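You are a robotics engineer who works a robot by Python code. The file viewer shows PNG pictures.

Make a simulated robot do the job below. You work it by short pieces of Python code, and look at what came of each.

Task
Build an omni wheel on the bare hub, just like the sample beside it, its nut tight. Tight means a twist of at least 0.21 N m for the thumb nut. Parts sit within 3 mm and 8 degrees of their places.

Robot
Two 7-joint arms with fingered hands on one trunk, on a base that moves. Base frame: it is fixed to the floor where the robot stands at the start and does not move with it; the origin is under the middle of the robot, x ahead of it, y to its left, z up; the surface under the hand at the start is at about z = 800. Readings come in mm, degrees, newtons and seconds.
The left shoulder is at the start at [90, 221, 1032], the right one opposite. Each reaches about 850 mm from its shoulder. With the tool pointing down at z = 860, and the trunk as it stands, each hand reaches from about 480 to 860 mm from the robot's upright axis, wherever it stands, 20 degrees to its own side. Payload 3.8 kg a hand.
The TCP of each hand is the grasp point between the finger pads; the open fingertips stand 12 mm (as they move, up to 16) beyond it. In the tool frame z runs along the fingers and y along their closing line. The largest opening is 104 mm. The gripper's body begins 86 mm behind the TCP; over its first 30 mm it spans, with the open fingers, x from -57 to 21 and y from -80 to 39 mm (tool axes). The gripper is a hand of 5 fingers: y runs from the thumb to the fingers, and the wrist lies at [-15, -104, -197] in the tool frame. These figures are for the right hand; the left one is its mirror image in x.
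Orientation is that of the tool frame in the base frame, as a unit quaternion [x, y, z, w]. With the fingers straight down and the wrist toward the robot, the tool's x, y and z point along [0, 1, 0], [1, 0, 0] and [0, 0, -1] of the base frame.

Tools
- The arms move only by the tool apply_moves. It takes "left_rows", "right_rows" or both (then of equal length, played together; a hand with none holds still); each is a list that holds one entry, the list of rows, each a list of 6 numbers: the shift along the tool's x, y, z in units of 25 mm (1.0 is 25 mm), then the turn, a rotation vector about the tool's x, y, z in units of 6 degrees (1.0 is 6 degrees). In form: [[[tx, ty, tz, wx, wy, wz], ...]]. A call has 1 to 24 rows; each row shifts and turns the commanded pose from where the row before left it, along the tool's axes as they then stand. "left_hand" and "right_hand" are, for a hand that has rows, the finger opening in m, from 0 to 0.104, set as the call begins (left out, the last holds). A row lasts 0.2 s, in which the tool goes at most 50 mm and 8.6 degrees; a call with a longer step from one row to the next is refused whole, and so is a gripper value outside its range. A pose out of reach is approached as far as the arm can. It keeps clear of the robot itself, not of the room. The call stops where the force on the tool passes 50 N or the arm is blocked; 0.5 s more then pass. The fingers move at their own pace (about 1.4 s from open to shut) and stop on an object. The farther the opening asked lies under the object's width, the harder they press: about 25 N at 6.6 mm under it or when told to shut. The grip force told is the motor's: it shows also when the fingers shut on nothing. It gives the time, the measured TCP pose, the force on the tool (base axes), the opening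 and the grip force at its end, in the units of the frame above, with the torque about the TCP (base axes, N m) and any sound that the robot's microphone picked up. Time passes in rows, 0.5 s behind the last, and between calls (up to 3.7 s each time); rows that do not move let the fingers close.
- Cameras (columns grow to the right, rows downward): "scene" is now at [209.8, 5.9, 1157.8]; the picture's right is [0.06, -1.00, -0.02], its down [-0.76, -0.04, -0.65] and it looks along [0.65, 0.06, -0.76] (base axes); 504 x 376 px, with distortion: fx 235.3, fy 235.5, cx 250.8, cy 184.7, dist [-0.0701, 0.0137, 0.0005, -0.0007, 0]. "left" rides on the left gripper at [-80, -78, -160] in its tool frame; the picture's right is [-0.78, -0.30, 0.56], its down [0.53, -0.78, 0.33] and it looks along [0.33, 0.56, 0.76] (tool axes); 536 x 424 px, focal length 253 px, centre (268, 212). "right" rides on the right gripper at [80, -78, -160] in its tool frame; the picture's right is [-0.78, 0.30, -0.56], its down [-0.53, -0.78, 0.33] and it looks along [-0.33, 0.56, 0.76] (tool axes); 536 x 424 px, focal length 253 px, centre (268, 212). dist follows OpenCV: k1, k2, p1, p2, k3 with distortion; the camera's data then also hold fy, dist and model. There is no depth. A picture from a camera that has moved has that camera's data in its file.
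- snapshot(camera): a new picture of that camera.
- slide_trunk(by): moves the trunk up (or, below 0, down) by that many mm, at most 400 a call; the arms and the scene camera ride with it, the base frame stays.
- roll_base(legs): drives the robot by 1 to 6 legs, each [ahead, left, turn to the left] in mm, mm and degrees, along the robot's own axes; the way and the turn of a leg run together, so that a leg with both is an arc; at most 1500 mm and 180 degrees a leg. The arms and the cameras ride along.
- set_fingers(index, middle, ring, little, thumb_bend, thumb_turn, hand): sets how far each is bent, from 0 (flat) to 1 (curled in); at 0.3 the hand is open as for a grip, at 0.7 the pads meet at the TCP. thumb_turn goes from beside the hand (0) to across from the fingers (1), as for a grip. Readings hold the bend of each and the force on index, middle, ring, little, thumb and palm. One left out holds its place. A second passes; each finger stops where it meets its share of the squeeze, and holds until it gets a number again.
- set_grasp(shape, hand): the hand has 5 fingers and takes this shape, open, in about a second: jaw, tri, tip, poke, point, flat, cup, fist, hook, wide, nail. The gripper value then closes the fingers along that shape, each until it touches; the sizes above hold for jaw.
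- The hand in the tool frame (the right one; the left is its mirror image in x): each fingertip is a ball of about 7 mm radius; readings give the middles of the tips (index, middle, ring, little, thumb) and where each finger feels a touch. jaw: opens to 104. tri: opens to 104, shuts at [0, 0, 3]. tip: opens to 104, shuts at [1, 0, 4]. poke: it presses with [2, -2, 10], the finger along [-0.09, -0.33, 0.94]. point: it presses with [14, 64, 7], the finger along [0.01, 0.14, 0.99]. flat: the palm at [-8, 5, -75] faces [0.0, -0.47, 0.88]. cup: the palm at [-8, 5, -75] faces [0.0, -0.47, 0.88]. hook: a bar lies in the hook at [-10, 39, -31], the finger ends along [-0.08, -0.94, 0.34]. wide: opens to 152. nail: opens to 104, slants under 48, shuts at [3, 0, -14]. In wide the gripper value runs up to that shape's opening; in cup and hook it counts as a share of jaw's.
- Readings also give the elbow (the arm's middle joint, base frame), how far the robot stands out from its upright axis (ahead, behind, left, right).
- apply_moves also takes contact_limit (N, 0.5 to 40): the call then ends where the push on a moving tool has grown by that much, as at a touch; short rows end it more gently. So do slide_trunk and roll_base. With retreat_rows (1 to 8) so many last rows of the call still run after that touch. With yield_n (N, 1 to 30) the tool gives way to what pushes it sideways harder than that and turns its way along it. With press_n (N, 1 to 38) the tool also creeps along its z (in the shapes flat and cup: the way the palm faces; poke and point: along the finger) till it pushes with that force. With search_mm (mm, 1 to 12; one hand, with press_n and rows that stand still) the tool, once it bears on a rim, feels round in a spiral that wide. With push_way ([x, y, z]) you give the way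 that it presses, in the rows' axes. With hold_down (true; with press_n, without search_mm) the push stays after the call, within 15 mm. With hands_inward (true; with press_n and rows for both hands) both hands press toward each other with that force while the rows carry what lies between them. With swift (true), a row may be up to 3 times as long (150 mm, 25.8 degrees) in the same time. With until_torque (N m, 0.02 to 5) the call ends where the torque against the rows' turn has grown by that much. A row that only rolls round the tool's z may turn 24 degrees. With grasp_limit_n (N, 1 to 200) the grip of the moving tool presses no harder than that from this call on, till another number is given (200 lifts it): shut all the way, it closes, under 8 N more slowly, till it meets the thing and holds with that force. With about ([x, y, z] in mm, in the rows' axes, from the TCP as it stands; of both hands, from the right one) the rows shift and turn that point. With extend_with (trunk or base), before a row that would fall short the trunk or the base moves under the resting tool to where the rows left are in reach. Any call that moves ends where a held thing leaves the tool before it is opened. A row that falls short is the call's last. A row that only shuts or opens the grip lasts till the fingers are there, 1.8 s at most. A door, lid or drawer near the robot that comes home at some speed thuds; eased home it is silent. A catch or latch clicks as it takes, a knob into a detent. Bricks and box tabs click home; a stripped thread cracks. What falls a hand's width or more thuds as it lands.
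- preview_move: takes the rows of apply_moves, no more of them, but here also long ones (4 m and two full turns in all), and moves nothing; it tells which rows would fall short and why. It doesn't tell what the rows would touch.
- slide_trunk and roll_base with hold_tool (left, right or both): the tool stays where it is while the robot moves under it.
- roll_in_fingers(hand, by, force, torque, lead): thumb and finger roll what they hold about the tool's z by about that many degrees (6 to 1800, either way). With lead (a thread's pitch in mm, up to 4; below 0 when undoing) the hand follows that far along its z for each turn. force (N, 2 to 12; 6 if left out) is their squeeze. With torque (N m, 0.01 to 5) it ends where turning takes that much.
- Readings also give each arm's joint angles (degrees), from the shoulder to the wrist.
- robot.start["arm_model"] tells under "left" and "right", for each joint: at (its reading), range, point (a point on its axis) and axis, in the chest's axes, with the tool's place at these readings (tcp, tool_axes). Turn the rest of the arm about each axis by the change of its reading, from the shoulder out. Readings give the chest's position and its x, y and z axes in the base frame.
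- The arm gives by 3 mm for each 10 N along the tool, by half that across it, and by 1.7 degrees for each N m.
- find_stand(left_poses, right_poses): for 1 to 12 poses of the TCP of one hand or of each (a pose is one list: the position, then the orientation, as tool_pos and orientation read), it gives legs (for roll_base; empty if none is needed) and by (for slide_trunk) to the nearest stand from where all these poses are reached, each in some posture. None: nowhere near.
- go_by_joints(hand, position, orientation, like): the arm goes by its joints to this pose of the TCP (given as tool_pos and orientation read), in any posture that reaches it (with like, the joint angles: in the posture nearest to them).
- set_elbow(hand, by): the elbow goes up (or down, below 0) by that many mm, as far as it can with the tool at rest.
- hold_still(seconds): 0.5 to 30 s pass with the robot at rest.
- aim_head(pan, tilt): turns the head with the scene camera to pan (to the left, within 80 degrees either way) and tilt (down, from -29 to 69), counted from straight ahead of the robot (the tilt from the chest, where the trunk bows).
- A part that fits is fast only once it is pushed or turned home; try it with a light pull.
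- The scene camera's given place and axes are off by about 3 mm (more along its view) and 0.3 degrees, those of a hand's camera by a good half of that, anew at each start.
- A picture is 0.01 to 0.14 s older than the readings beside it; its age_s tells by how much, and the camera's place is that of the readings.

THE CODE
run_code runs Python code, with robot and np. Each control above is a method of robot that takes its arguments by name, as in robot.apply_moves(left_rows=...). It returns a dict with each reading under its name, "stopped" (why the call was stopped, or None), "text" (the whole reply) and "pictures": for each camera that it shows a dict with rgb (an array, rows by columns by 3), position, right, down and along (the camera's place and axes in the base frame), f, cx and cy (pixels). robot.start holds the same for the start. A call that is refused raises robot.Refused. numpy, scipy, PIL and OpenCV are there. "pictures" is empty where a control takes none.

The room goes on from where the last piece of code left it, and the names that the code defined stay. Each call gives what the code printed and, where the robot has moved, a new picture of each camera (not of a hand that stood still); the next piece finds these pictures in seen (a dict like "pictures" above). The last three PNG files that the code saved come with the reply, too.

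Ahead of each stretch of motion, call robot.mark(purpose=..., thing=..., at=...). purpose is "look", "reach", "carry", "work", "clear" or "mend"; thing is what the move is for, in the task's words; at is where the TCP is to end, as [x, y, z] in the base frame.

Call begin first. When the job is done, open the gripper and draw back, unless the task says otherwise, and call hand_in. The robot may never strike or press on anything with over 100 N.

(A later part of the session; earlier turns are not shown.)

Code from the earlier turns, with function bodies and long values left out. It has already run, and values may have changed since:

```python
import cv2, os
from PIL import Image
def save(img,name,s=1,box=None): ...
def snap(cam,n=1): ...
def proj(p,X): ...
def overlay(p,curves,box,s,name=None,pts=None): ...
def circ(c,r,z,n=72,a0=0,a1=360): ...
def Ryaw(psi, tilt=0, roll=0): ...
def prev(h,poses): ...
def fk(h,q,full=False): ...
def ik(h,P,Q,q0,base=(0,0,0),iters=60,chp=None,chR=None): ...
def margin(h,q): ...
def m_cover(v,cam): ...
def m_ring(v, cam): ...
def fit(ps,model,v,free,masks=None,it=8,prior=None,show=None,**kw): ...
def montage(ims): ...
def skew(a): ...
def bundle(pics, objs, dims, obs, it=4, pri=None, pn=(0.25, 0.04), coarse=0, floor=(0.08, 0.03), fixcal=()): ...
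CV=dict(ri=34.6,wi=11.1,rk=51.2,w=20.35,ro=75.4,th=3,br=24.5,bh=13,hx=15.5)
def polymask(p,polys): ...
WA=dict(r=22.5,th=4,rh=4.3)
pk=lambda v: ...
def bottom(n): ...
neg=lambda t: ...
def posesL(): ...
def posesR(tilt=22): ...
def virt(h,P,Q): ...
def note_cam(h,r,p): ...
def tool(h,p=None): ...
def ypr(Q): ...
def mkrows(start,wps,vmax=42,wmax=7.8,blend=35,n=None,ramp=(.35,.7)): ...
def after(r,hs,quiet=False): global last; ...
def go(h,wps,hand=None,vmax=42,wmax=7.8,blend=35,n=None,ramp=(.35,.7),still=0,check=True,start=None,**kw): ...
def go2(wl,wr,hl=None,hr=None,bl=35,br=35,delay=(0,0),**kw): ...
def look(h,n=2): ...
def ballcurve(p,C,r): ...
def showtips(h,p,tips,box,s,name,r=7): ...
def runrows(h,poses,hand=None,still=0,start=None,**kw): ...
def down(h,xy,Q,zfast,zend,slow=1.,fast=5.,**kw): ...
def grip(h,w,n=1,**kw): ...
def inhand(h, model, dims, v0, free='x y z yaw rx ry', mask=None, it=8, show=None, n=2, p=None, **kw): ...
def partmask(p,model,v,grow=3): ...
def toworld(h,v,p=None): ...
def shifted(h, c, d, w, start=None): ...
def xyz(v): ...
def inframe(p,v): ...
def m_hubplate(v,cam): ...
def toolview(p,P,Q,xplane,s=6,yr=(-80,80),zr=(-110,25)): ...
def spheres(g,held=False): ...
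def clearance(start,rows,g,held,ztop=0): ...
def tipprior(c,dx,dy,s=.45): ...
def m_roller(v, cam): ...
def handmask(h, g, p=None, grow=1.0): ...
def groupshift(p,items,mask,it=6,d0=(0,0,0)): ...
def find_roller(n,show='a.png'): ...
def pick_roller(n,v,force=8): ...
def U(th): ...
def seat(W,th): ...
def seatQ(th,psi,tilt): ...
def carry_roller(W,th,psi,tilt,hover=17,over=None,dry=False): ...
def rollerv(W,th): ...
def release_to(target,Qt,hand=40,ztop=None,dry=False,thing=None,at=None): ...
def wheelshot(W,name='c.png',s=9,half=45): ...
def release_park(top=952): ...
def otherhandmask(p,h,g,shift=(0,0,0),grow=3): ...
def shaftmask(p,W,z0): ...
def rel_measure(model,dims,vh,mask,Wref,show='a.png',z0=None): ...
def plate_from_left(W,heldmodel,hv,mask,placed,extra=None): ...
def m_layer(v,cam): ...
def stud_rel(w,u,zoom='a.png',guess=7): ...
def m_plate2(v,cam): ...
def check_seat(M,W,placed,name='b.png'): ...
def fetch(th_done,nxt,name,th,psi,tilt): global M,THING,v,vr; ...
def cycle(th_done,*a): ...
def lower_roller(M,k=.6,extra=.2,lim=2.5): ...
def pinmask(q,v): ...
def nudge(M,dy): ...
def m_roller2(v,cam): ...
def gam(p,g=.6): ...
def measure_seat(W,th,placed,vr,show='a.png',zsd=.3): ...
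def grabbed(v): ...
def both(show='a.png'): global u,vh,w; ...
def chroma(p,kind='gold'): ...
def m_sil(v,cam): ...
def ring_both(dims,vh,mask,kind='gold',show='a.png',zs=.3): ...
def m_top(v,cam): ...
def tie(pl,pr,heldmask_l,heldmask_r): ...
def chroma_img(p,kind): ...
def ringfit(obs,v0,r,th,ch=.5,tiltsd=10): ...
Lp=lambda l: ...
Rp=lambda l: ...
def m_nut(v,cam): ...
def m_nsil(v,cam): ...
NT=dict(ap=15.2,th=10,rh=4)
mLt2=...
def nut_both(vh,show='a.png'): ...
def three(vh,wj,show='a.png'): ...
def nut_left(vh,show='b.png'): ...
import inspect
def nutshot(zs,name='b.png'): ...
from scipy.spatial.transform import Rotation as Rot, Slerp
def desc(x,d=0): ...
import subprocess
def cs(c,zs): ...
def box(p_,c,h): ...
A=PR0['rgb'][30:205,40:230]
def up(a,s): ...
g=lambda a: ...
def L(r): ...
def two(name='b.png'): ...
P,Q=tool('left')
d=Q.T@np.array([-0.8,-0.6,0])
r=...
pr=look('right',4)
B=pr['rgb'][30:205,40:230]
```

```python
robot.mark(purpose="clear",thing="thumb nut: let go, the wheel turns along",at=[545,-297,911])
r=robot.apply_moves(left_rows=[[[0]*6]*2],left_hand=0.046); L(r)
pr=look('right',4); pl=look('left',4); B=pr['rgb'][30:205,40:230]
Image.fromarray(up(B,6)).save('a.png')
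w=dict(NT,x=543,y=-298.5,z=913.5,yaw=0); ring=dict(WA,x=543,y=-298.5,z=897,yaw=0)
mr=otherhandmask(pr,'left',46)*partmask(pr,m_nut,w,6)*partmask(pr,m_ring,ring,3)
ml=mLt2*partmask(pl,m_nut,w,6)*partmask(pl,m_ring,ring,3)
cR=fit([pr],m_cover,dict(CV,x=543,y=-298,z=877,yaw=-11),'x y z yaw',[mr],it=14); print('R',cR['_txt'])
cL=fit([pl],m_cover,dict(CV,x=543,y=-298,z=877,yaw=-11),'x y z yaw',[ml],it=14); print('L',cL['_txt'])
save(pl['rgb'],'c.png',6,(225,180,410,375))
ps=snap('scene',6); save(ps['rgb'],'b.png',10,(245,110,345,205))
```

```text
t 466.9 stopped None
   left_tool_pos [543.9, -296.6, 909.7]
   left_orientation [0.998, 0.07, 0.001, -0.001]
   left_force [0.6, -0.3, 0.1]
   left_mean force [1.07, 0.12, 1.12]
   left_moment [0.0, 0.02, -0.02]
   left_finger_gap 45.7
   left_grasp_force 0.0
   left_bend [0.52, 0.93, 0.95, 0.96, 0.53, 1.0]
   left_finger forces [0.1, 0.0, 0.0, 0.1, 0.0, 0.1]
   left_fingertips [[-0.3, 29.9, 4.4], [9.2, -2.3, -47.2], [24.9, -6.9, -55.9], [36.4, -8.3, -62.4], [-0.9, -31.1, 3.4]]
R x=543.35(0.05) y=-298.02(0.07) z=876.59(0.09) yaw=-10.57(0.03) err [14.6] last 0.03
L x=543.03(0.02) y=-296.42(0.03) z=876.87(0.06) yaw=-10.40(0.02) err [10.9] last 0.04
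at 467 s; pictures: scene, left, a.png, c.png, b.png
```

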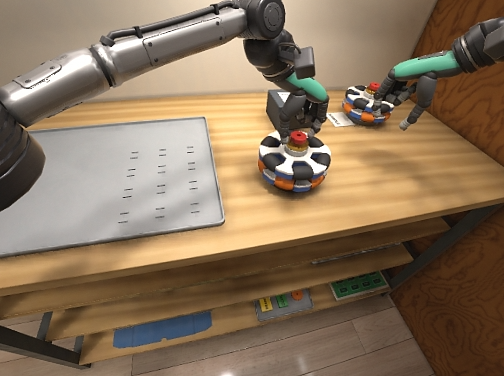

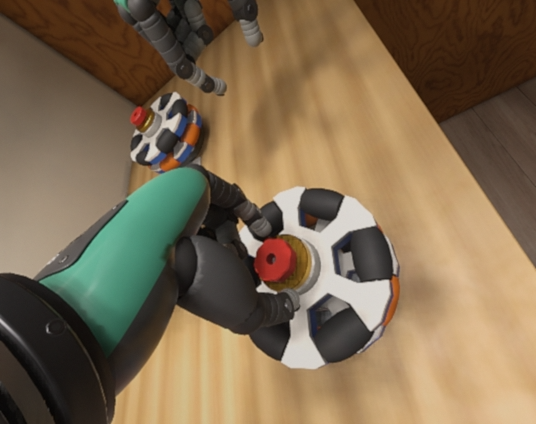

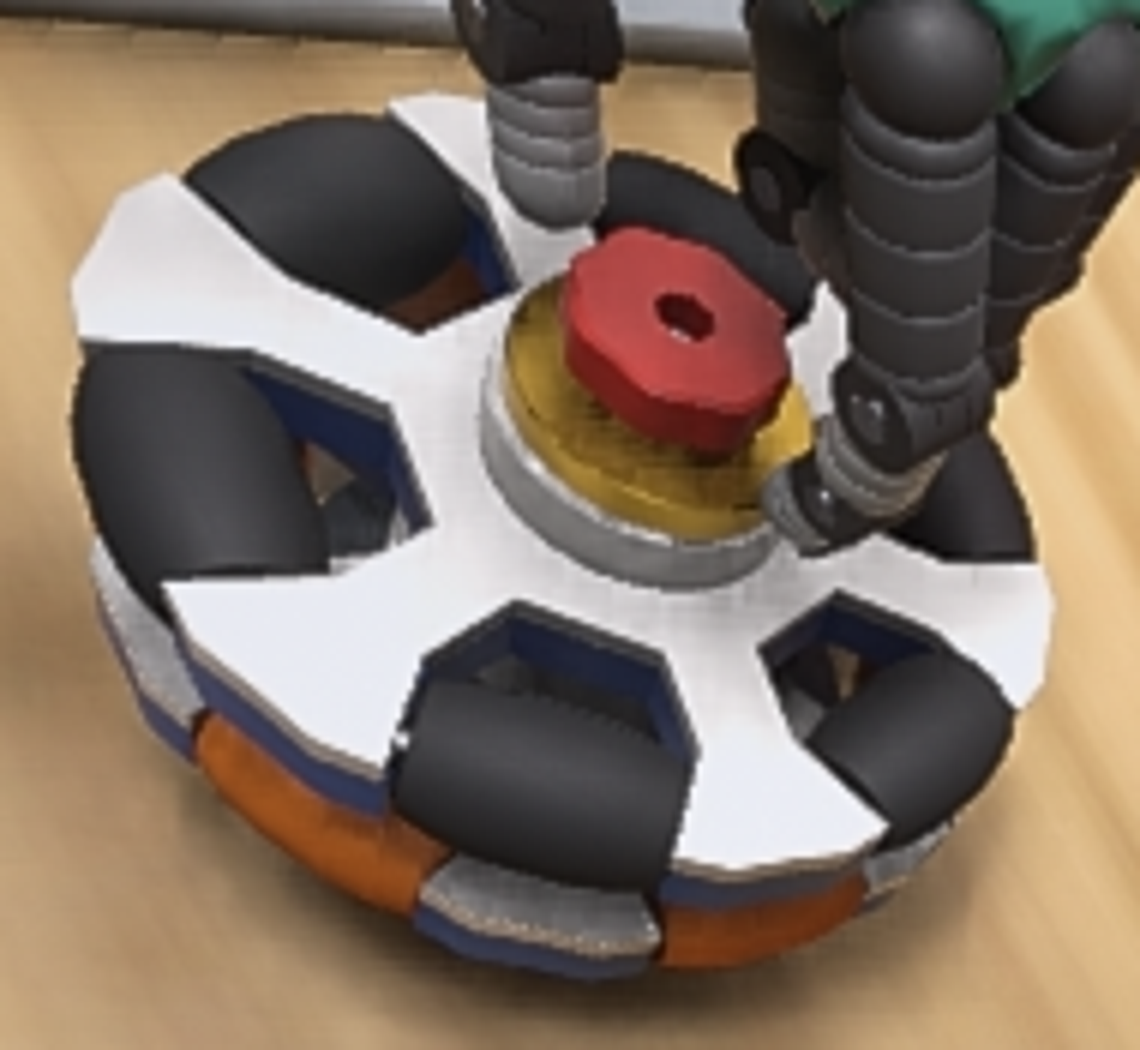

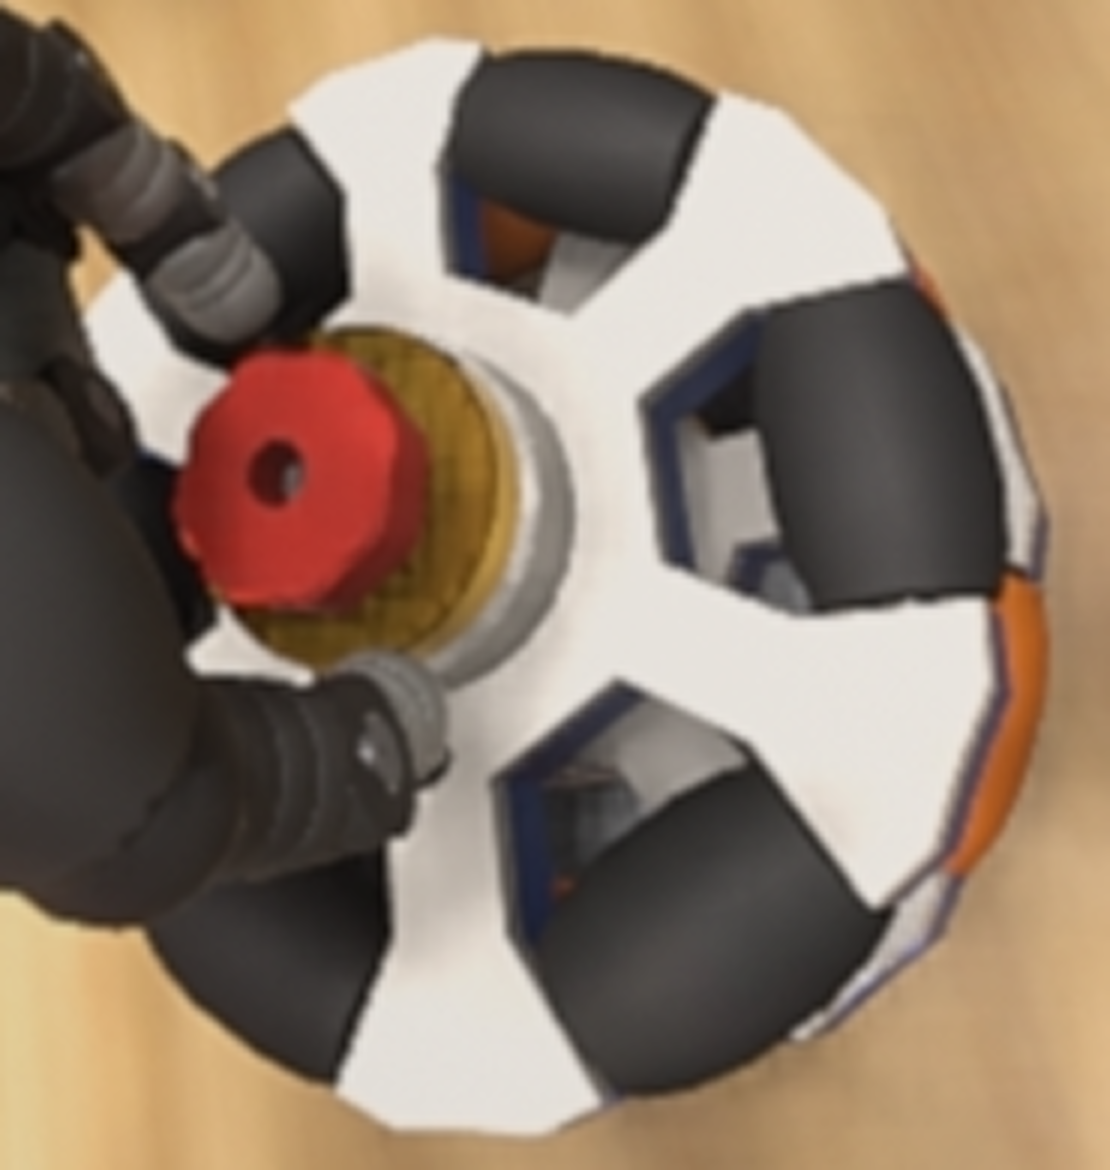

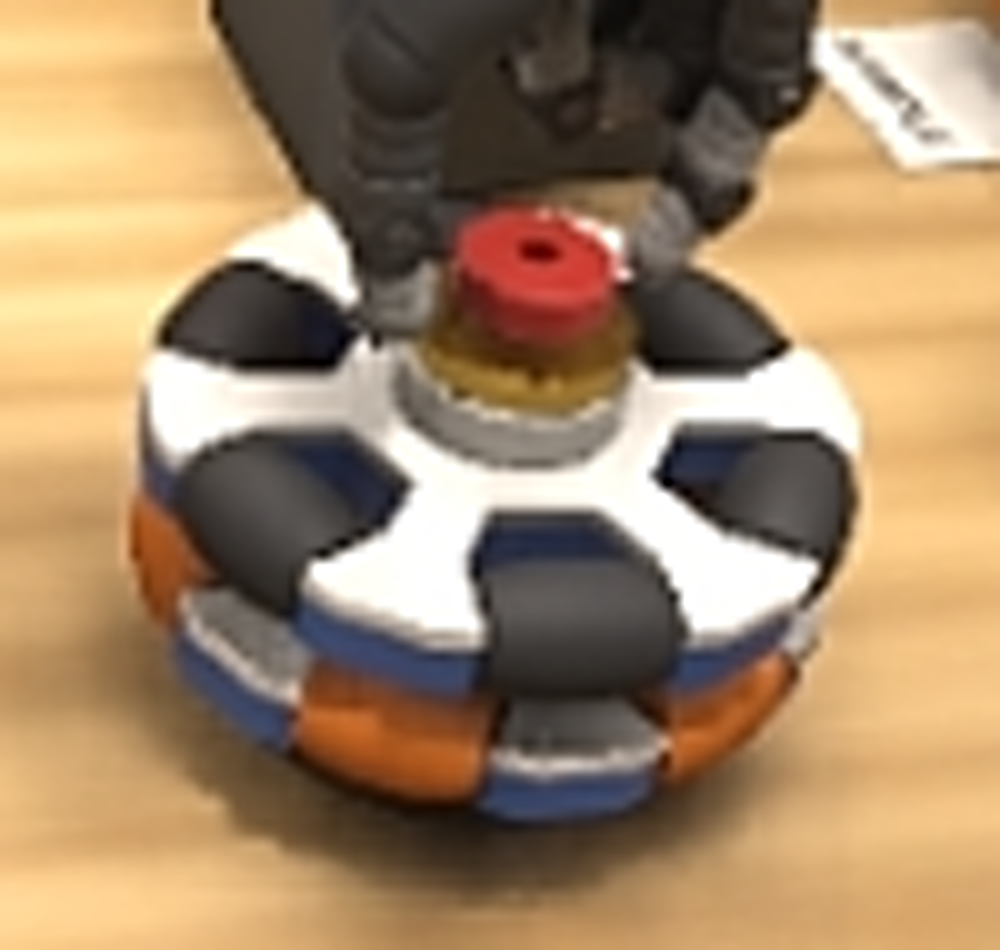

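```python
print(subprocess.run("grep -h -A26 'def spheres' lib*.py | tail -27; grep -h -A14 'def clearance' lib*.py | tail -15; grep -h -A5 'def Ryaw' lib*.py | tail -6; grep -h -A14 'def prev' lib*.py | tail -15; grep -h -A24 'def go(' lib*.py | tail -25; grep -h -A16 'def runrows' lib*.py | tail -17; grep -h -A14 'def otherhandmask' lib*.py | tail -15",shell=True,capture_output=True,text=True).stdout)
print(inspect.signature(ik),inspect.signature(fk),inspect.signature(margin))
```

```text
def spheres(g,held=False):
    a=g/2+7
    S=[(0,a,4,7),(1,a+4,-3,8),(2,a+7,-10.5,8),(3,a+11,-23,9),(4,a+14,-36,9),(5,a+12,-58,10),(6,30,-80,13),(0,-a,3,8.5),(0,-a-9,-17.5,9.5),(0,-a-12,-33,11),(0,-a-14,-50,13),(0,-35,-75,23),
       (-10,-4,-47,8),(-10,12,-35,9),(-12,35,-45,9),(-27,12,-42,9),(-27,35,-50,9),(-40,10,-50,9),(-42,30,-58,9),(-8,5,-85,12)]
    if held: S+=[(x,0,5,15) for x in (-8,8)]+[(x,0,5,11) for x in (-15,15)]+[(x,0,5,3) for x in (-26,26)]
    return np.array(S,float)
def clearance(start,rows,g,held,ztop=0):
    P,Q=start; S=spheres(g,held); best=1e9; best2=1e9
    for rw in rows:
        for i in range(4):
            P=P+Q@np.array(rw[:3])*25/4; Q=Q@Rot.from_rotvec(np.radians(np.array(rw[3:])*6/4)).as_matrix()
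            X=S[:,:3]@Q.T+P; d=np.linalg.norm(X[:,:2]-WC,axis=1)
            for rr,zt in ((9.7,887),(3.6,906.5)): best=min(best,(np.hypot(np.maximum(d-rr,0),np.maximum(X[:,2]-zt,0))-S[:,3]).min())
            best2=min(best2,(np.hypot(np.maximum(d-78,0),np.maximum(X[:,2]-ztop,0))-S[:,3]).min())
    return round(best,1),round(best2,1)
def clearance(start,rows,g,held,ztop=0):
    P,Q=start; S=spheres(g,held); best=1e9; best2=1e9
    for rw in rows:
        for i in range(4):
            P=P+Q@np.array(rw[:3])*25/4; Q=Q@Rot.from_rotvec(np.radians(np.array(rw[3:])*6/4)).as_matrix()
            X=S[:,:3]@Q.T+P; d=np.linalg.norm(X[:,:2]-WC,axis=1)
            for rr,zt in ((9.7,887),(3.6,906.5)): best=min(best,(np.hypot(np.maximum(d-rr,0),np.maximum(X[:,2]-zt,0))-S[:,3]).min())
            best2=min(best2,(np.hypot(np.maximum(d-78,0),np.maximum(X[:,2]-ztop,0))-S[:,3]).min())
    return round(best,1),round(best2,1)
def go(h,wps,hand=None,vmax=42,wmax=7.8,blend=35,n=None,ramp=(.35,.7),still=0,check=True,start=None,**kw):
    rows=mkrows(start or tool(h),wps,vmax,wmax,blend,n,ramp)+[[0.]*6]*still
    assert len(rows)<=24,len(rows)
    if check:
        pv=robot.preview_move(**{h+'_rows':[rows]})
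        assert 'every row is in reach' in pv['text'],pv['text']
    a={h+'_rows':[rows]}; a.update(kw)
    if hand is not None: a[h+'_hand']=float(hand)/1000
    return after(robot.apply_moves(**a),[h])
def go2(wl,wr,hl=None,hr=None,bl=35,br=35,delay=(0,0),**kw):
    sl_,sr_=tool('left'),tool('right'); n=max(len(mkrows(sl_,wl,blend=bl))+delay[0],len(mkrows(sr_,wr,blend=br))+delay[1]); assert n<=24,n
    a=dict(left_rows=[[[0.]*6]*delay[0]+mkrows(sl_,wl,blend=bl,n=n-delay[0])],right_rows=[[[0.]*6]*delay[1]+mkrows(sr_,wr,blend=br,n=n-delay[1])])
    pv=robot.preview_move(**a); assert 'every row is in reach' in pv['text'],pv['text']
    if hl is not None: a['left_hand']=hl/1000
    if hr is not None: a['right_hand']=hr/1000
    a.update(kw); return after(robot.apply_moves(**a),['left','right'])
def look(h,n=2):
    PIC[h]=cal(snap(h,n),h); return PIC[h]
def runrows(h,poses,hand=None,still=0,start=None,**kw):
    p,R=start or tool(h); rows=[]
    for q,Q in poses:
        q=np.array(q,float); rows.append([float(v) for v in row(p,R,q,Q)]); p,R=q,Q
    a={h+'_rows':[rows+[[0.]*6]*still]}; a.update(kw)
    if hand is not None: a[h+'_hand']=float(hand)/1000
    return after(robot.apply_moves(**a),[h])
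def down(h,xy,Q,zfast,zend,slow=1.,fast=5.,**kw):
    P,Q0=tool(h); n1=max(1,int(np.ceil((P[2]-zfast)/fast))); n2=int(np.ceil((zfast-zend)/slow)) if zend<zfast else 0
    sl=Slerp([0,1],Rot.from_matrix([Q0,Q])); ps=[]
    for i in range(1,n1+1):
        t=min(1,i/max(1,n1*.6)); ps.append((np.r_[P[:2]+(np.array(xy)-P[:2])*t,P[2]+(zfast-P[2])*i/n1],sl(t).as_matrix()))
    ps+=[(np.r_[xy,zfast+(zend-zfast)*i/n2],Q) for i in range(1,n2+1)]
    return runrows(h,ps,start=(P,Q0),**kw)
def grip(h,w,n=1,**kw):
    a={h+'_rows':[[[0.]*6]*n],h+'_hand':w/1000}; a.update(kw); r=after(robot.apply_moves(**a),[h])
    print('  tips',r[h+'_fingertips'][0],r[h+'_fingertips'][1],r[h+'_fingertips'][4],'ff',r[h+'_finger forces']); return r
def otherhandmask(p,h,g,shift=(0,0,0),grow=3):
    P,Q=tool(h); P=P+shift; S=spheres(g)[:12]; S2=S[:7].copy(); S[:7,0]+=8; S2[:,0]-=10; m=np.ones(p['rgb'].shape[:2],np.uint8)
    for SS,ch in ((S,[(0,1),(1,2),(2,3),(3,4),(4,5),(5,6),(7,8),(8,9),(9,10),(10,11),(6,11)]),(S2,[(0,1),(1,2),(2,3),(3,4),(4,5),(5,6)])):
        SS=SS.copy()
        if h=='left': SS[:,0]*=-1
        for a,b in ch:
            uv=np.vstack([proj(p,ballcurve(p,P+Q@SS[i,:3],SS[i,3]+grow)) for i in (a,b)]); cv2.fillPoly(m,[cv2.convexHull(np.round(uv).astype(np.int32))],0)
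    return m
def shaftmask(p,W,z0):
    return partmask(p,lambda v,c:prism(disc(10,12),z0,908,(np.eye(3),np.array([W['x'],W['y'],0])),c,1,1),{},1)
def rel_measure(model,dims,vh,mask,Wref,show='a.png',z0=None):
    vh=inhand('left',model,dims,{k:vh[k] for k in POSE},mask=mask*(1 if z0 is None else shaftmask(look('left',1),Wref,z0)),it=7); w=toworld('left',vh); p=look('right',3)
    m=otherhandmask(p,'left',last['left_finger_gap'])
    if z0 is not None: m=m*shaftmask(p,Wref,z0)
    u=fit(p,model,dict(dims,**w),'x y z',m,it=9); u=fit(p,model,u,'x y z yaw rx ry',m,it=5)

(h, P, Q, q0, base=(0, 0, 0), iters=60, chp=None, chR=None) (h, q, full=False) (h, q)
at 467 s; pictures: none, as the robot has not moved
```

```python
print(np.round(Ryaw(0,20),2)); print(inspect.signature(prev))
AX=np.array([543.3,-298.1]); az=np.radians(-100.5)
def holdpose(yaw,tilt,rr=50,h=0):
    Q0=Ryaw(yaw,0); Q=Q0@Rot.from_rotvec([-np.radians(tilt),0,0]).as_matrix()
    c=np.r_[AX+rr*np.array([np.cos(az),np.sin(az)]),877+7+h]
    return c-Q@np.array([14,63,0.]),Q
for yaw,tilt in ((45,15),(60,15),(70,15),(60,22)):
    P,Q=holdpose(yaw,tilt); print(yaw,tilt,np.round(P),np.round(Q[:,2],2),'cam',np.round(P+Q@[80,-78,-160]),'wrist',np.round(P+Q@[-15,-104,-197]))
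    st=tool('right'); rows=mkrows(st,[holdpose(yaw,tilt,h=25),(P,Q)],42,7.8,35,None,(.35,.7))
    print(len(rows),robot.preview_move(right_rows=[rows])['text'][:400])
```

```text
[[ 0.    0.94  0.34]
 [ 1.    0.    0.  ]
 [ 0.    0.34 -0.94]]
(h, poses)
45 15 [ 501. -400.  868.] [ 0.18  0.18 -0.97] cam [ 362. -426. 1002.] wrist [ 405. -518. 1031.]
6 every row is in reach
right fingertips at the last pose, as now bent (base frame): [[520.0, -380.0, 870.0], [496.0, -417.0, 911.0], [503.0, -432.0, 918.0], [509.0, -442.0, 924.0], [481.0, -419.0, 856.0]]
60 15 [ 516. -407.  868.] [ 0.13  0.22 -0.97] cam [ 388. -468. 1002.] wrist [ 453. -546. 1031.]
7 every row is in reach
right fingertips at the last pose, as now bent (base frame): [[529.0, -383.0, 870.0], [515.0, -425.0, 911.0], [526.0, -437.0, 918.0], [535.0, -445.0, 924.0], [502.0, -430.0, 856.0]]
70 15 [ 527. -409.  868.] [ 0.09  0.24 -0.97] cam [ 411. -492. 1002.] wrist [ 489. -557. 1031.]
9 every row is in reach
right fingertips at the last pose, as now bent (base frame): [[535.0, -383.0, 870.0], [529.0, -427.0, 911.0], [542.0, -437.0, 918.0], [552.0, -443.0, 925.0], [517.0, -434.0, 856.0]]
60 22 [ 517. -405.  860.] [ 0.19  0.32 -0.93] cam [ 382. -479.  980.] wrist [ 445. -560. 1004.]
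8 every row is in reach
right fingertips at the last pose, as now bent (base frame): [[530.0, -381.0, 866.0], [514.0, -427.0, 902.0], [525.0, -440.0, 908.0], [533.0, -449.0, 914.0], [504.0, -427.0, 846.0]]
at 467 s; pictures: scene
```

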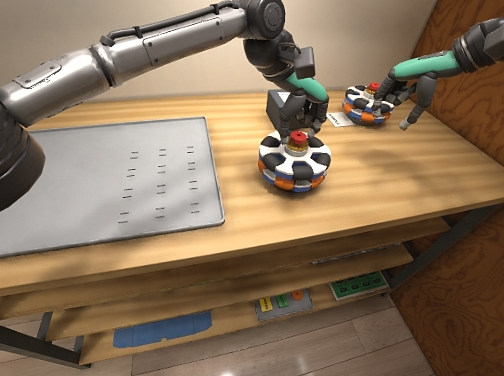

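```python
PR1=look('right',6)
def meas(cy=None,ny=None,name='b.png',n=4):
    global cL,nL
    pl=look('left',n)
    w=dict(NT,x=cL['x'],y=cL['y'],z=cL['z']+36.6,yaw=0); ring=dict(WA,x=cL['x'],y=cL['y'],z=cL['z']+20,yaw=0)
    ml=mLt2*partmask(pl,m_nut,w,6)*partmask(pl,m_ring,ring,3)*RM(pl)
    cL=fit([pl],m_cover,dict(CV,x=cL['x'],y=cL['y'],z=cL['z'],yaw=cL['yaw'] if cy is None else cy),'x y z yaw',[ml],it=16); print('cover',cL['_txt'])
    nL=fit([pl],m_nut,dict(NT,x=cL['x'],y=cL['y'],z=cL['z']+36.6,yaw=nL['yaw'] if ny is None else ny),'x y yaw',[mLt2],it=12); print('nut',nL['_txt'])
    P,Q=tool('left',pl); d=xyz(nL)-P; print('nut top - TCP: world',np.round(d,2),'tool',np.round(Q.T@d,2),'yaw',np.round(ypr(Q),1))
    octs=np.array([[nL['x']+16.45*np.cos(np.radians(nL['yaw']+22.5+45*k)),nL['y']+16.45*np.sin(np.radians(nL['yaw']+22.5+45*k)),nL['z']] for k in range(9)])
    Image.fromarray(np.asarray(overlay(pl,[octs,circ(xyz(nL),4,nL['z'])],(225,180,410,375),6))).save(name)
    return d,pl
RM=lambda p:1
nL=dict(yaw=-24)
d,pl=meas()
robot.mark(purpose="reach",thing="wheel: right index to hold it down; left hand back for a new grip on the nut",at=[516,-407,880])
r=robot.set_grasp(shape='point',hand='right'); print(r['right_fingertips'])
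```

```text
cover x=543.02(0.02) y=-296.42(0.03) z=876.89(0.06) yaw=-10.40(0.02) err [11.1] last 0.03
nut x=542.71(0.07) y=-295.71(0.08) yaw=-23.52(0.54) err [9.6] last 0.11
nut top - TCP: world [-2.26  0.38  2.68] tool [-2.18 -0.7  -2.68] yaw [-81.8  -0.1   0. ]
[[12.9, 62.8, 0.3], [-10.2, -8.5, -52.7], [-24.6, -10.1, -59.3], [-38.0, -10.9, -62.4], [17.9, 32.7, -28.4]]
at 469 s; pictures: scene, right, b.png
```

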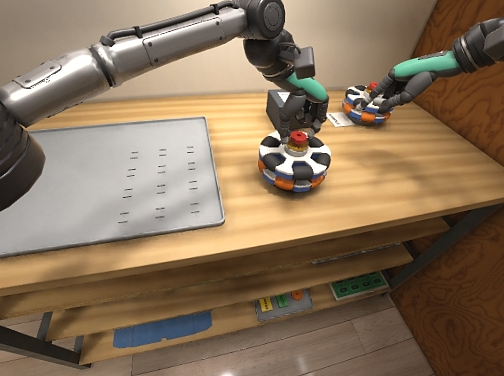

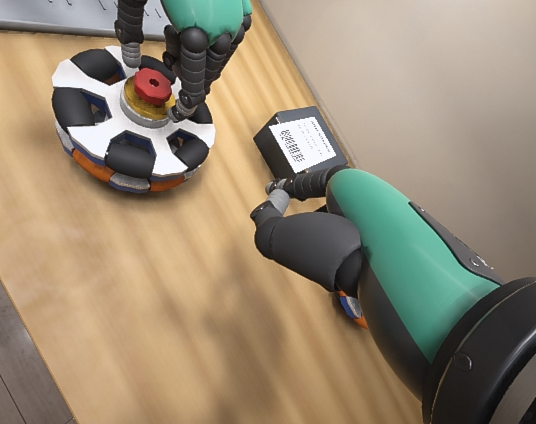

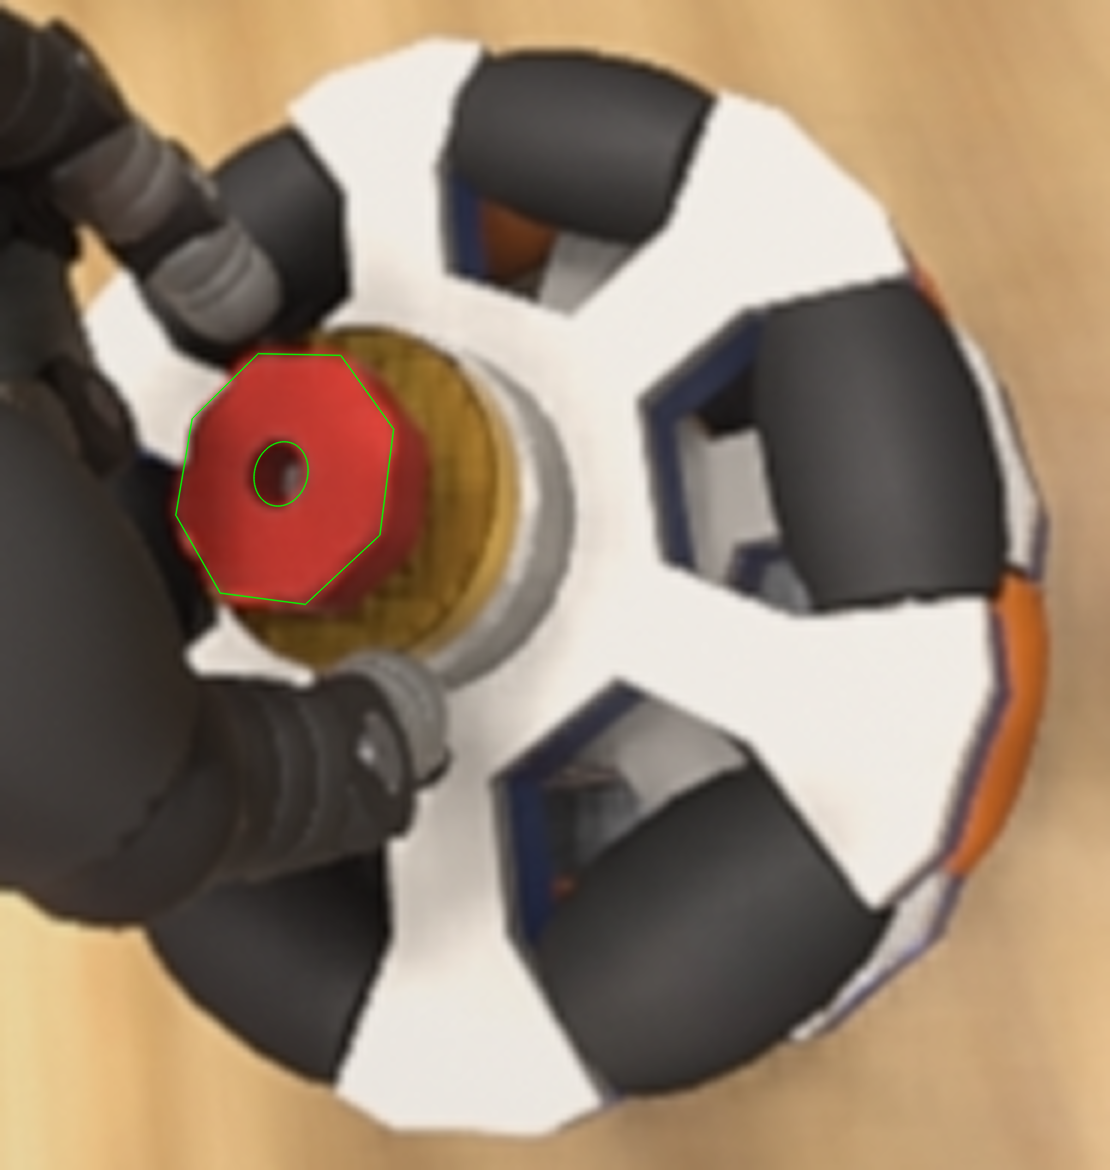

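```python
def holdpose(yaw,tilt,rr=50,h=0):
    Q0=Ryaw(yaw,0); Q=Q0@Rot.from_rotvec([-np.radians(tilt),0,0]).as_matrix()
    c=np.r_[AX+rr*np.array([np.cos(az),np.sin(az)]),877+7+h]
    return c-Q@np.array([12.9,62.8,0.3]),Q
P,Q=tool('left')
r=go2([(P+np.array([-1.9,0.2,0.3]),Ryaw(-22,0))],[holdpose(60,15,50,12)])
pr=look('right',4); 
def RM(p):
    P,Q=tool('right'); m=np.ones(p['rgb'].shape[:2],np.uint8)
    S=np.array([(13,63,0,8),(12,52,-90,12),(18,33,-28,10),(5,-20,-50,20),(-30,20,-50,30),(-10,0,-100,45)],float)
    for a,b in ((0,1),(2,3),(3,5),(4,5),(1,5)):
        uv=np.vstack([proj(p,ballcurve(p,P+Q@S[i,:3],S[i,3]+3)) for i in (a,b)]); cv2.fillPoly(m,[cv2.convexHull(np.round(uv).astype(np.int32))],0)
    return m
d,pl=meas()
Pr,Qr=tool('right'); tip=Pr+Qr@np.array(r['right_fingertips'][0]); print('tip',tip, 'rel', tip[:2]-AX, np.degrees(np.arctan2(*(tip[:2]-AX)[::-1])))
```

```text
left t 471.1 P [ 543.  -298.   908.2] ypr [-22.25  -0.16  -0.36] F [0.1, 0.1, -0.2] gap 45.7 grip 0.0 q [119, -7, -92, 70, 70, -73, 64]
right t 471.1 P [ 516.1 -406.6  879.7] ypr [59.76 14.93 -0.15] F [-1.0, 0.2, -0.6] gap 0.0 grip 0.1 q [89, 80, -69, 95, 130, -63, -59]
  + {"left joints allow a turn about the tool's z of": [90.0, -40.0], "right joints allow a turn about the tool's z of": [210.0, -130.0]}
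cover x=542.94(0.03) y=-298.87(0.03) z=874.79(0.07) yaw=-10.54(0.02) err [11.7] last 0.08
nut x=542.70(0.10) y=-299.17(0.08) yaw=-25.47(0.66) err [9.5] last 0.83
nut top - TCP: world [-0.29 -1.13  3.21] tool [-1.17  0.14 -3.2 ] yaw [-22.2  -0.2  -0.4]
tip [ 534.71123322 -349.87633581  893.60030703] rel [ -8.58876678 -51.77633581] -99.41857864588724
at 471 s; pictures: scene, right, left, b.png
```

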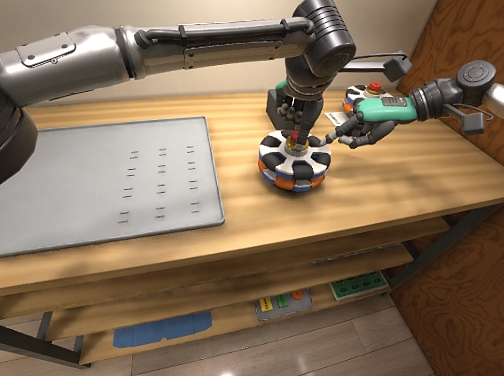

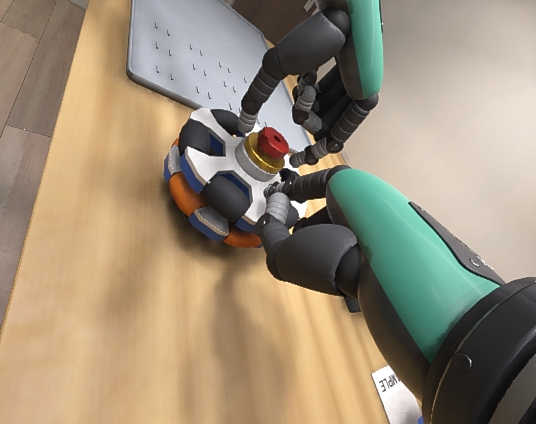

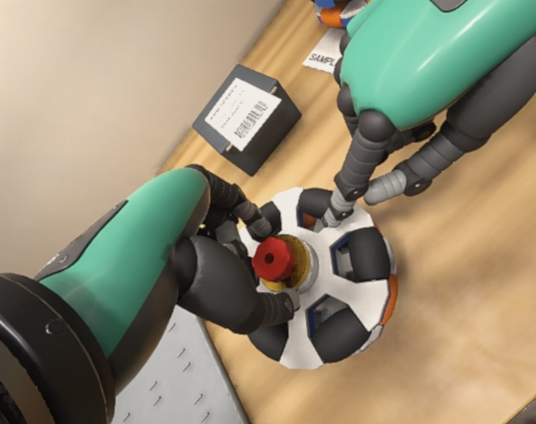

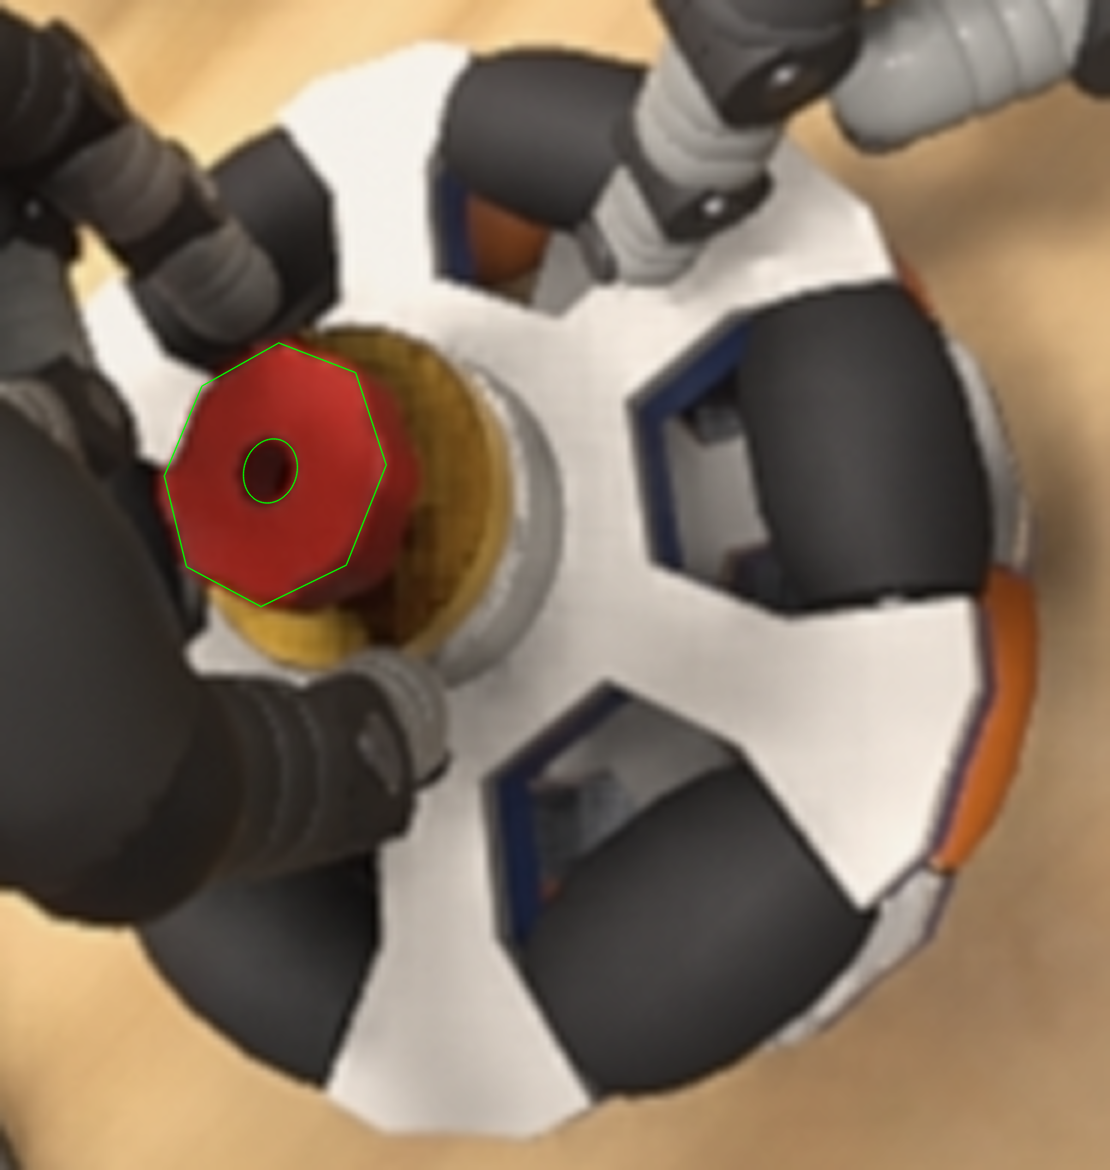

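```python
pr=look('right',5)
w=dict(NT,x=543,y=-298.5,z=913.5,yaw=0); ring=dict(WA,x=543,y=-298.5,z=897,yaw=0)
def coverR(pr,yaw):
    mr=otherhandmask(pr,'left',46)*partmask(pr,m_nut,w,6)*partmask(pr,m_ring,ring,3)*RM(pr)
    c=fit([pr],m_cover,dict(CV,x=543,y=-298,z=877,yaw=yaw),'x y z yaw rx ry',[mr],it=14); print('R',c['_txt']); return c
cR=coverR(pr,-10.5)
Pr,Qr=tool('right',pr); tip=Pr+Qr@np.array(r['right_fingertips'][0]); rel=tip-xyz(cR); print('tip rel cover',rel,np.hypot(*rel[:2]),np.degrees(np.arctan2(rel[1],rel[0])))
tl=xyz(cL)+rel
a1=overlay(pr,[ballcurve(pr,tip,7),circ(tip,2,cR['z'])],(200,110,330,240),6)
a2=overlay(pl,[ballcurve(pl,tl,7),circ(tl,2,cL['z'])],(270,170,400,300),6)
Image.fromarray(montage([a1,a2])).save('b.png')
```

```text
R x=544.80(0.14) y=-299.05(0.22) z=876.11(0.14) yaw=-11.18(0.12) rx=-0.18(0.10) ry=-0.39(0.13) err [14.3] last 0.07
tip rel cover [-10.09296745 -50.82274627  17.48954142] 51.815244191765395 -101.23231648621416
at 471 s; pictures: b.png
```

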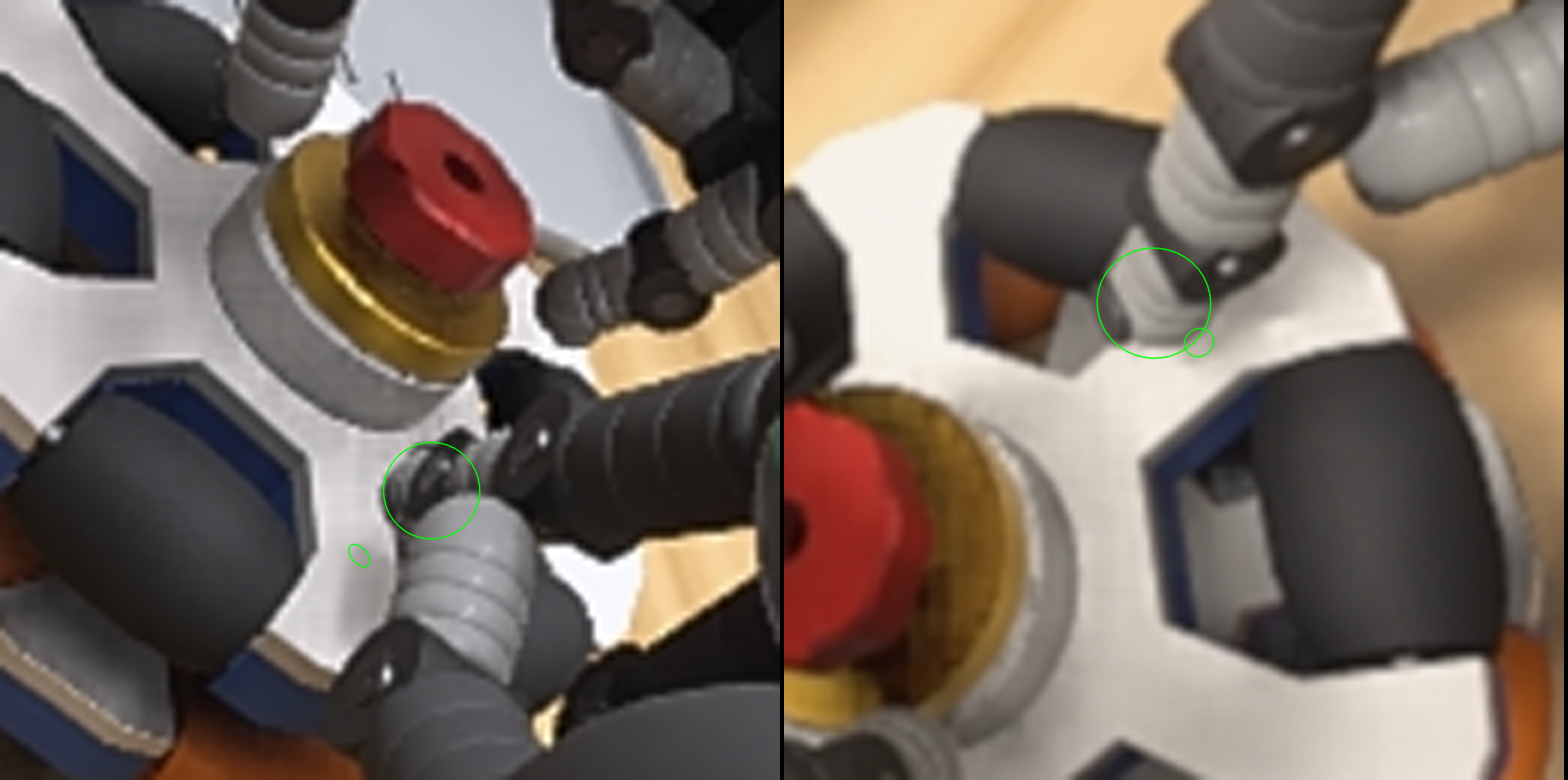

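```python
def Rr(r):
    for k in r:
        if k in('right_tool_pos','right_force','right_mean force','right_moment','right_finger forces','right_touch'): print('  ',k,r[k])
Pr,Qr=tool('right'); way=Qr.T@np.array([0,0,-1.])
robot.mark(purpose="work",thing="wheel: hold it down against turning",at=[516,-407,868])
r=robot.apply_moves(right_rows=[[[0]*6]*9],press_n=10,push_way=[float(x) for x in way],hold_down=True)
print(r['stopped'],r['t']); Rr(r); print(r['right_fingertips'][0]); print(r['text'][-400:])
d,pl=meas()
pr=look('right',4); cR=coverR(pr,-10.5); save(pr['rgb'],'a.png',6,(155,95,335,260))
```

```text
None 473.0
   right_tool_pos [515.8, -409.0, 867.3]
   right_force [-3.3, -5.1, 9.1]
   right_mean force [-1.65, -3.23, 5.48]
   right_moment [0.58, -0.21, 0.05]
   right_finger forces [0.1, 0.1, 0.1, 0.1, 0.0, 0.0]
[12.5, 60.0, 1.6]
.4, -62.6]
right_elbow: [122.8, -572.6, 1017.4]
right joints allow a turn about the tool's z of: [210.0, -130.0]
trunk travel left (down, up): [-126.0, 331.0]
robot x, y, heading: [-9.3, -56.8, -3.9]
stands out: [615.0, 328.0, 341.0, 564.0]
chest position: [43.5, -59.9, 1043.5]
chest axes: [[0.9577, -0.0662, -0.2801], [0.0691, 0.9976, 0.0006], [0.2794, -0.0199, 0.96]]
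head pan, tilt: [-11.9, 29.9]
cover x=543.89(0.03) y=-297.03(0.03) z=876.97(0.07) yaw=-8.93(0.02) err [11.4] last 0.08
nut x=543.60(0.09) y=-297.43(0.10) yaw=-21.38(0.86) err [9.3] last 0.05
nut top - TCP: world [ 1.17 -0.45  2.76] tool [ 0.01  1.26 -2.75] yaw [-21.9   0.   -0.2]
R x=544.34(0.16) y=-298.10(0.23) z=876.81(0.15) yaw=-9.49(0.11) rx=-0.00(0.11) ry=-0.51(0.15) err [14.2] last 0.04
at 473 s; pictures: scene, right, b.png, a.png
```

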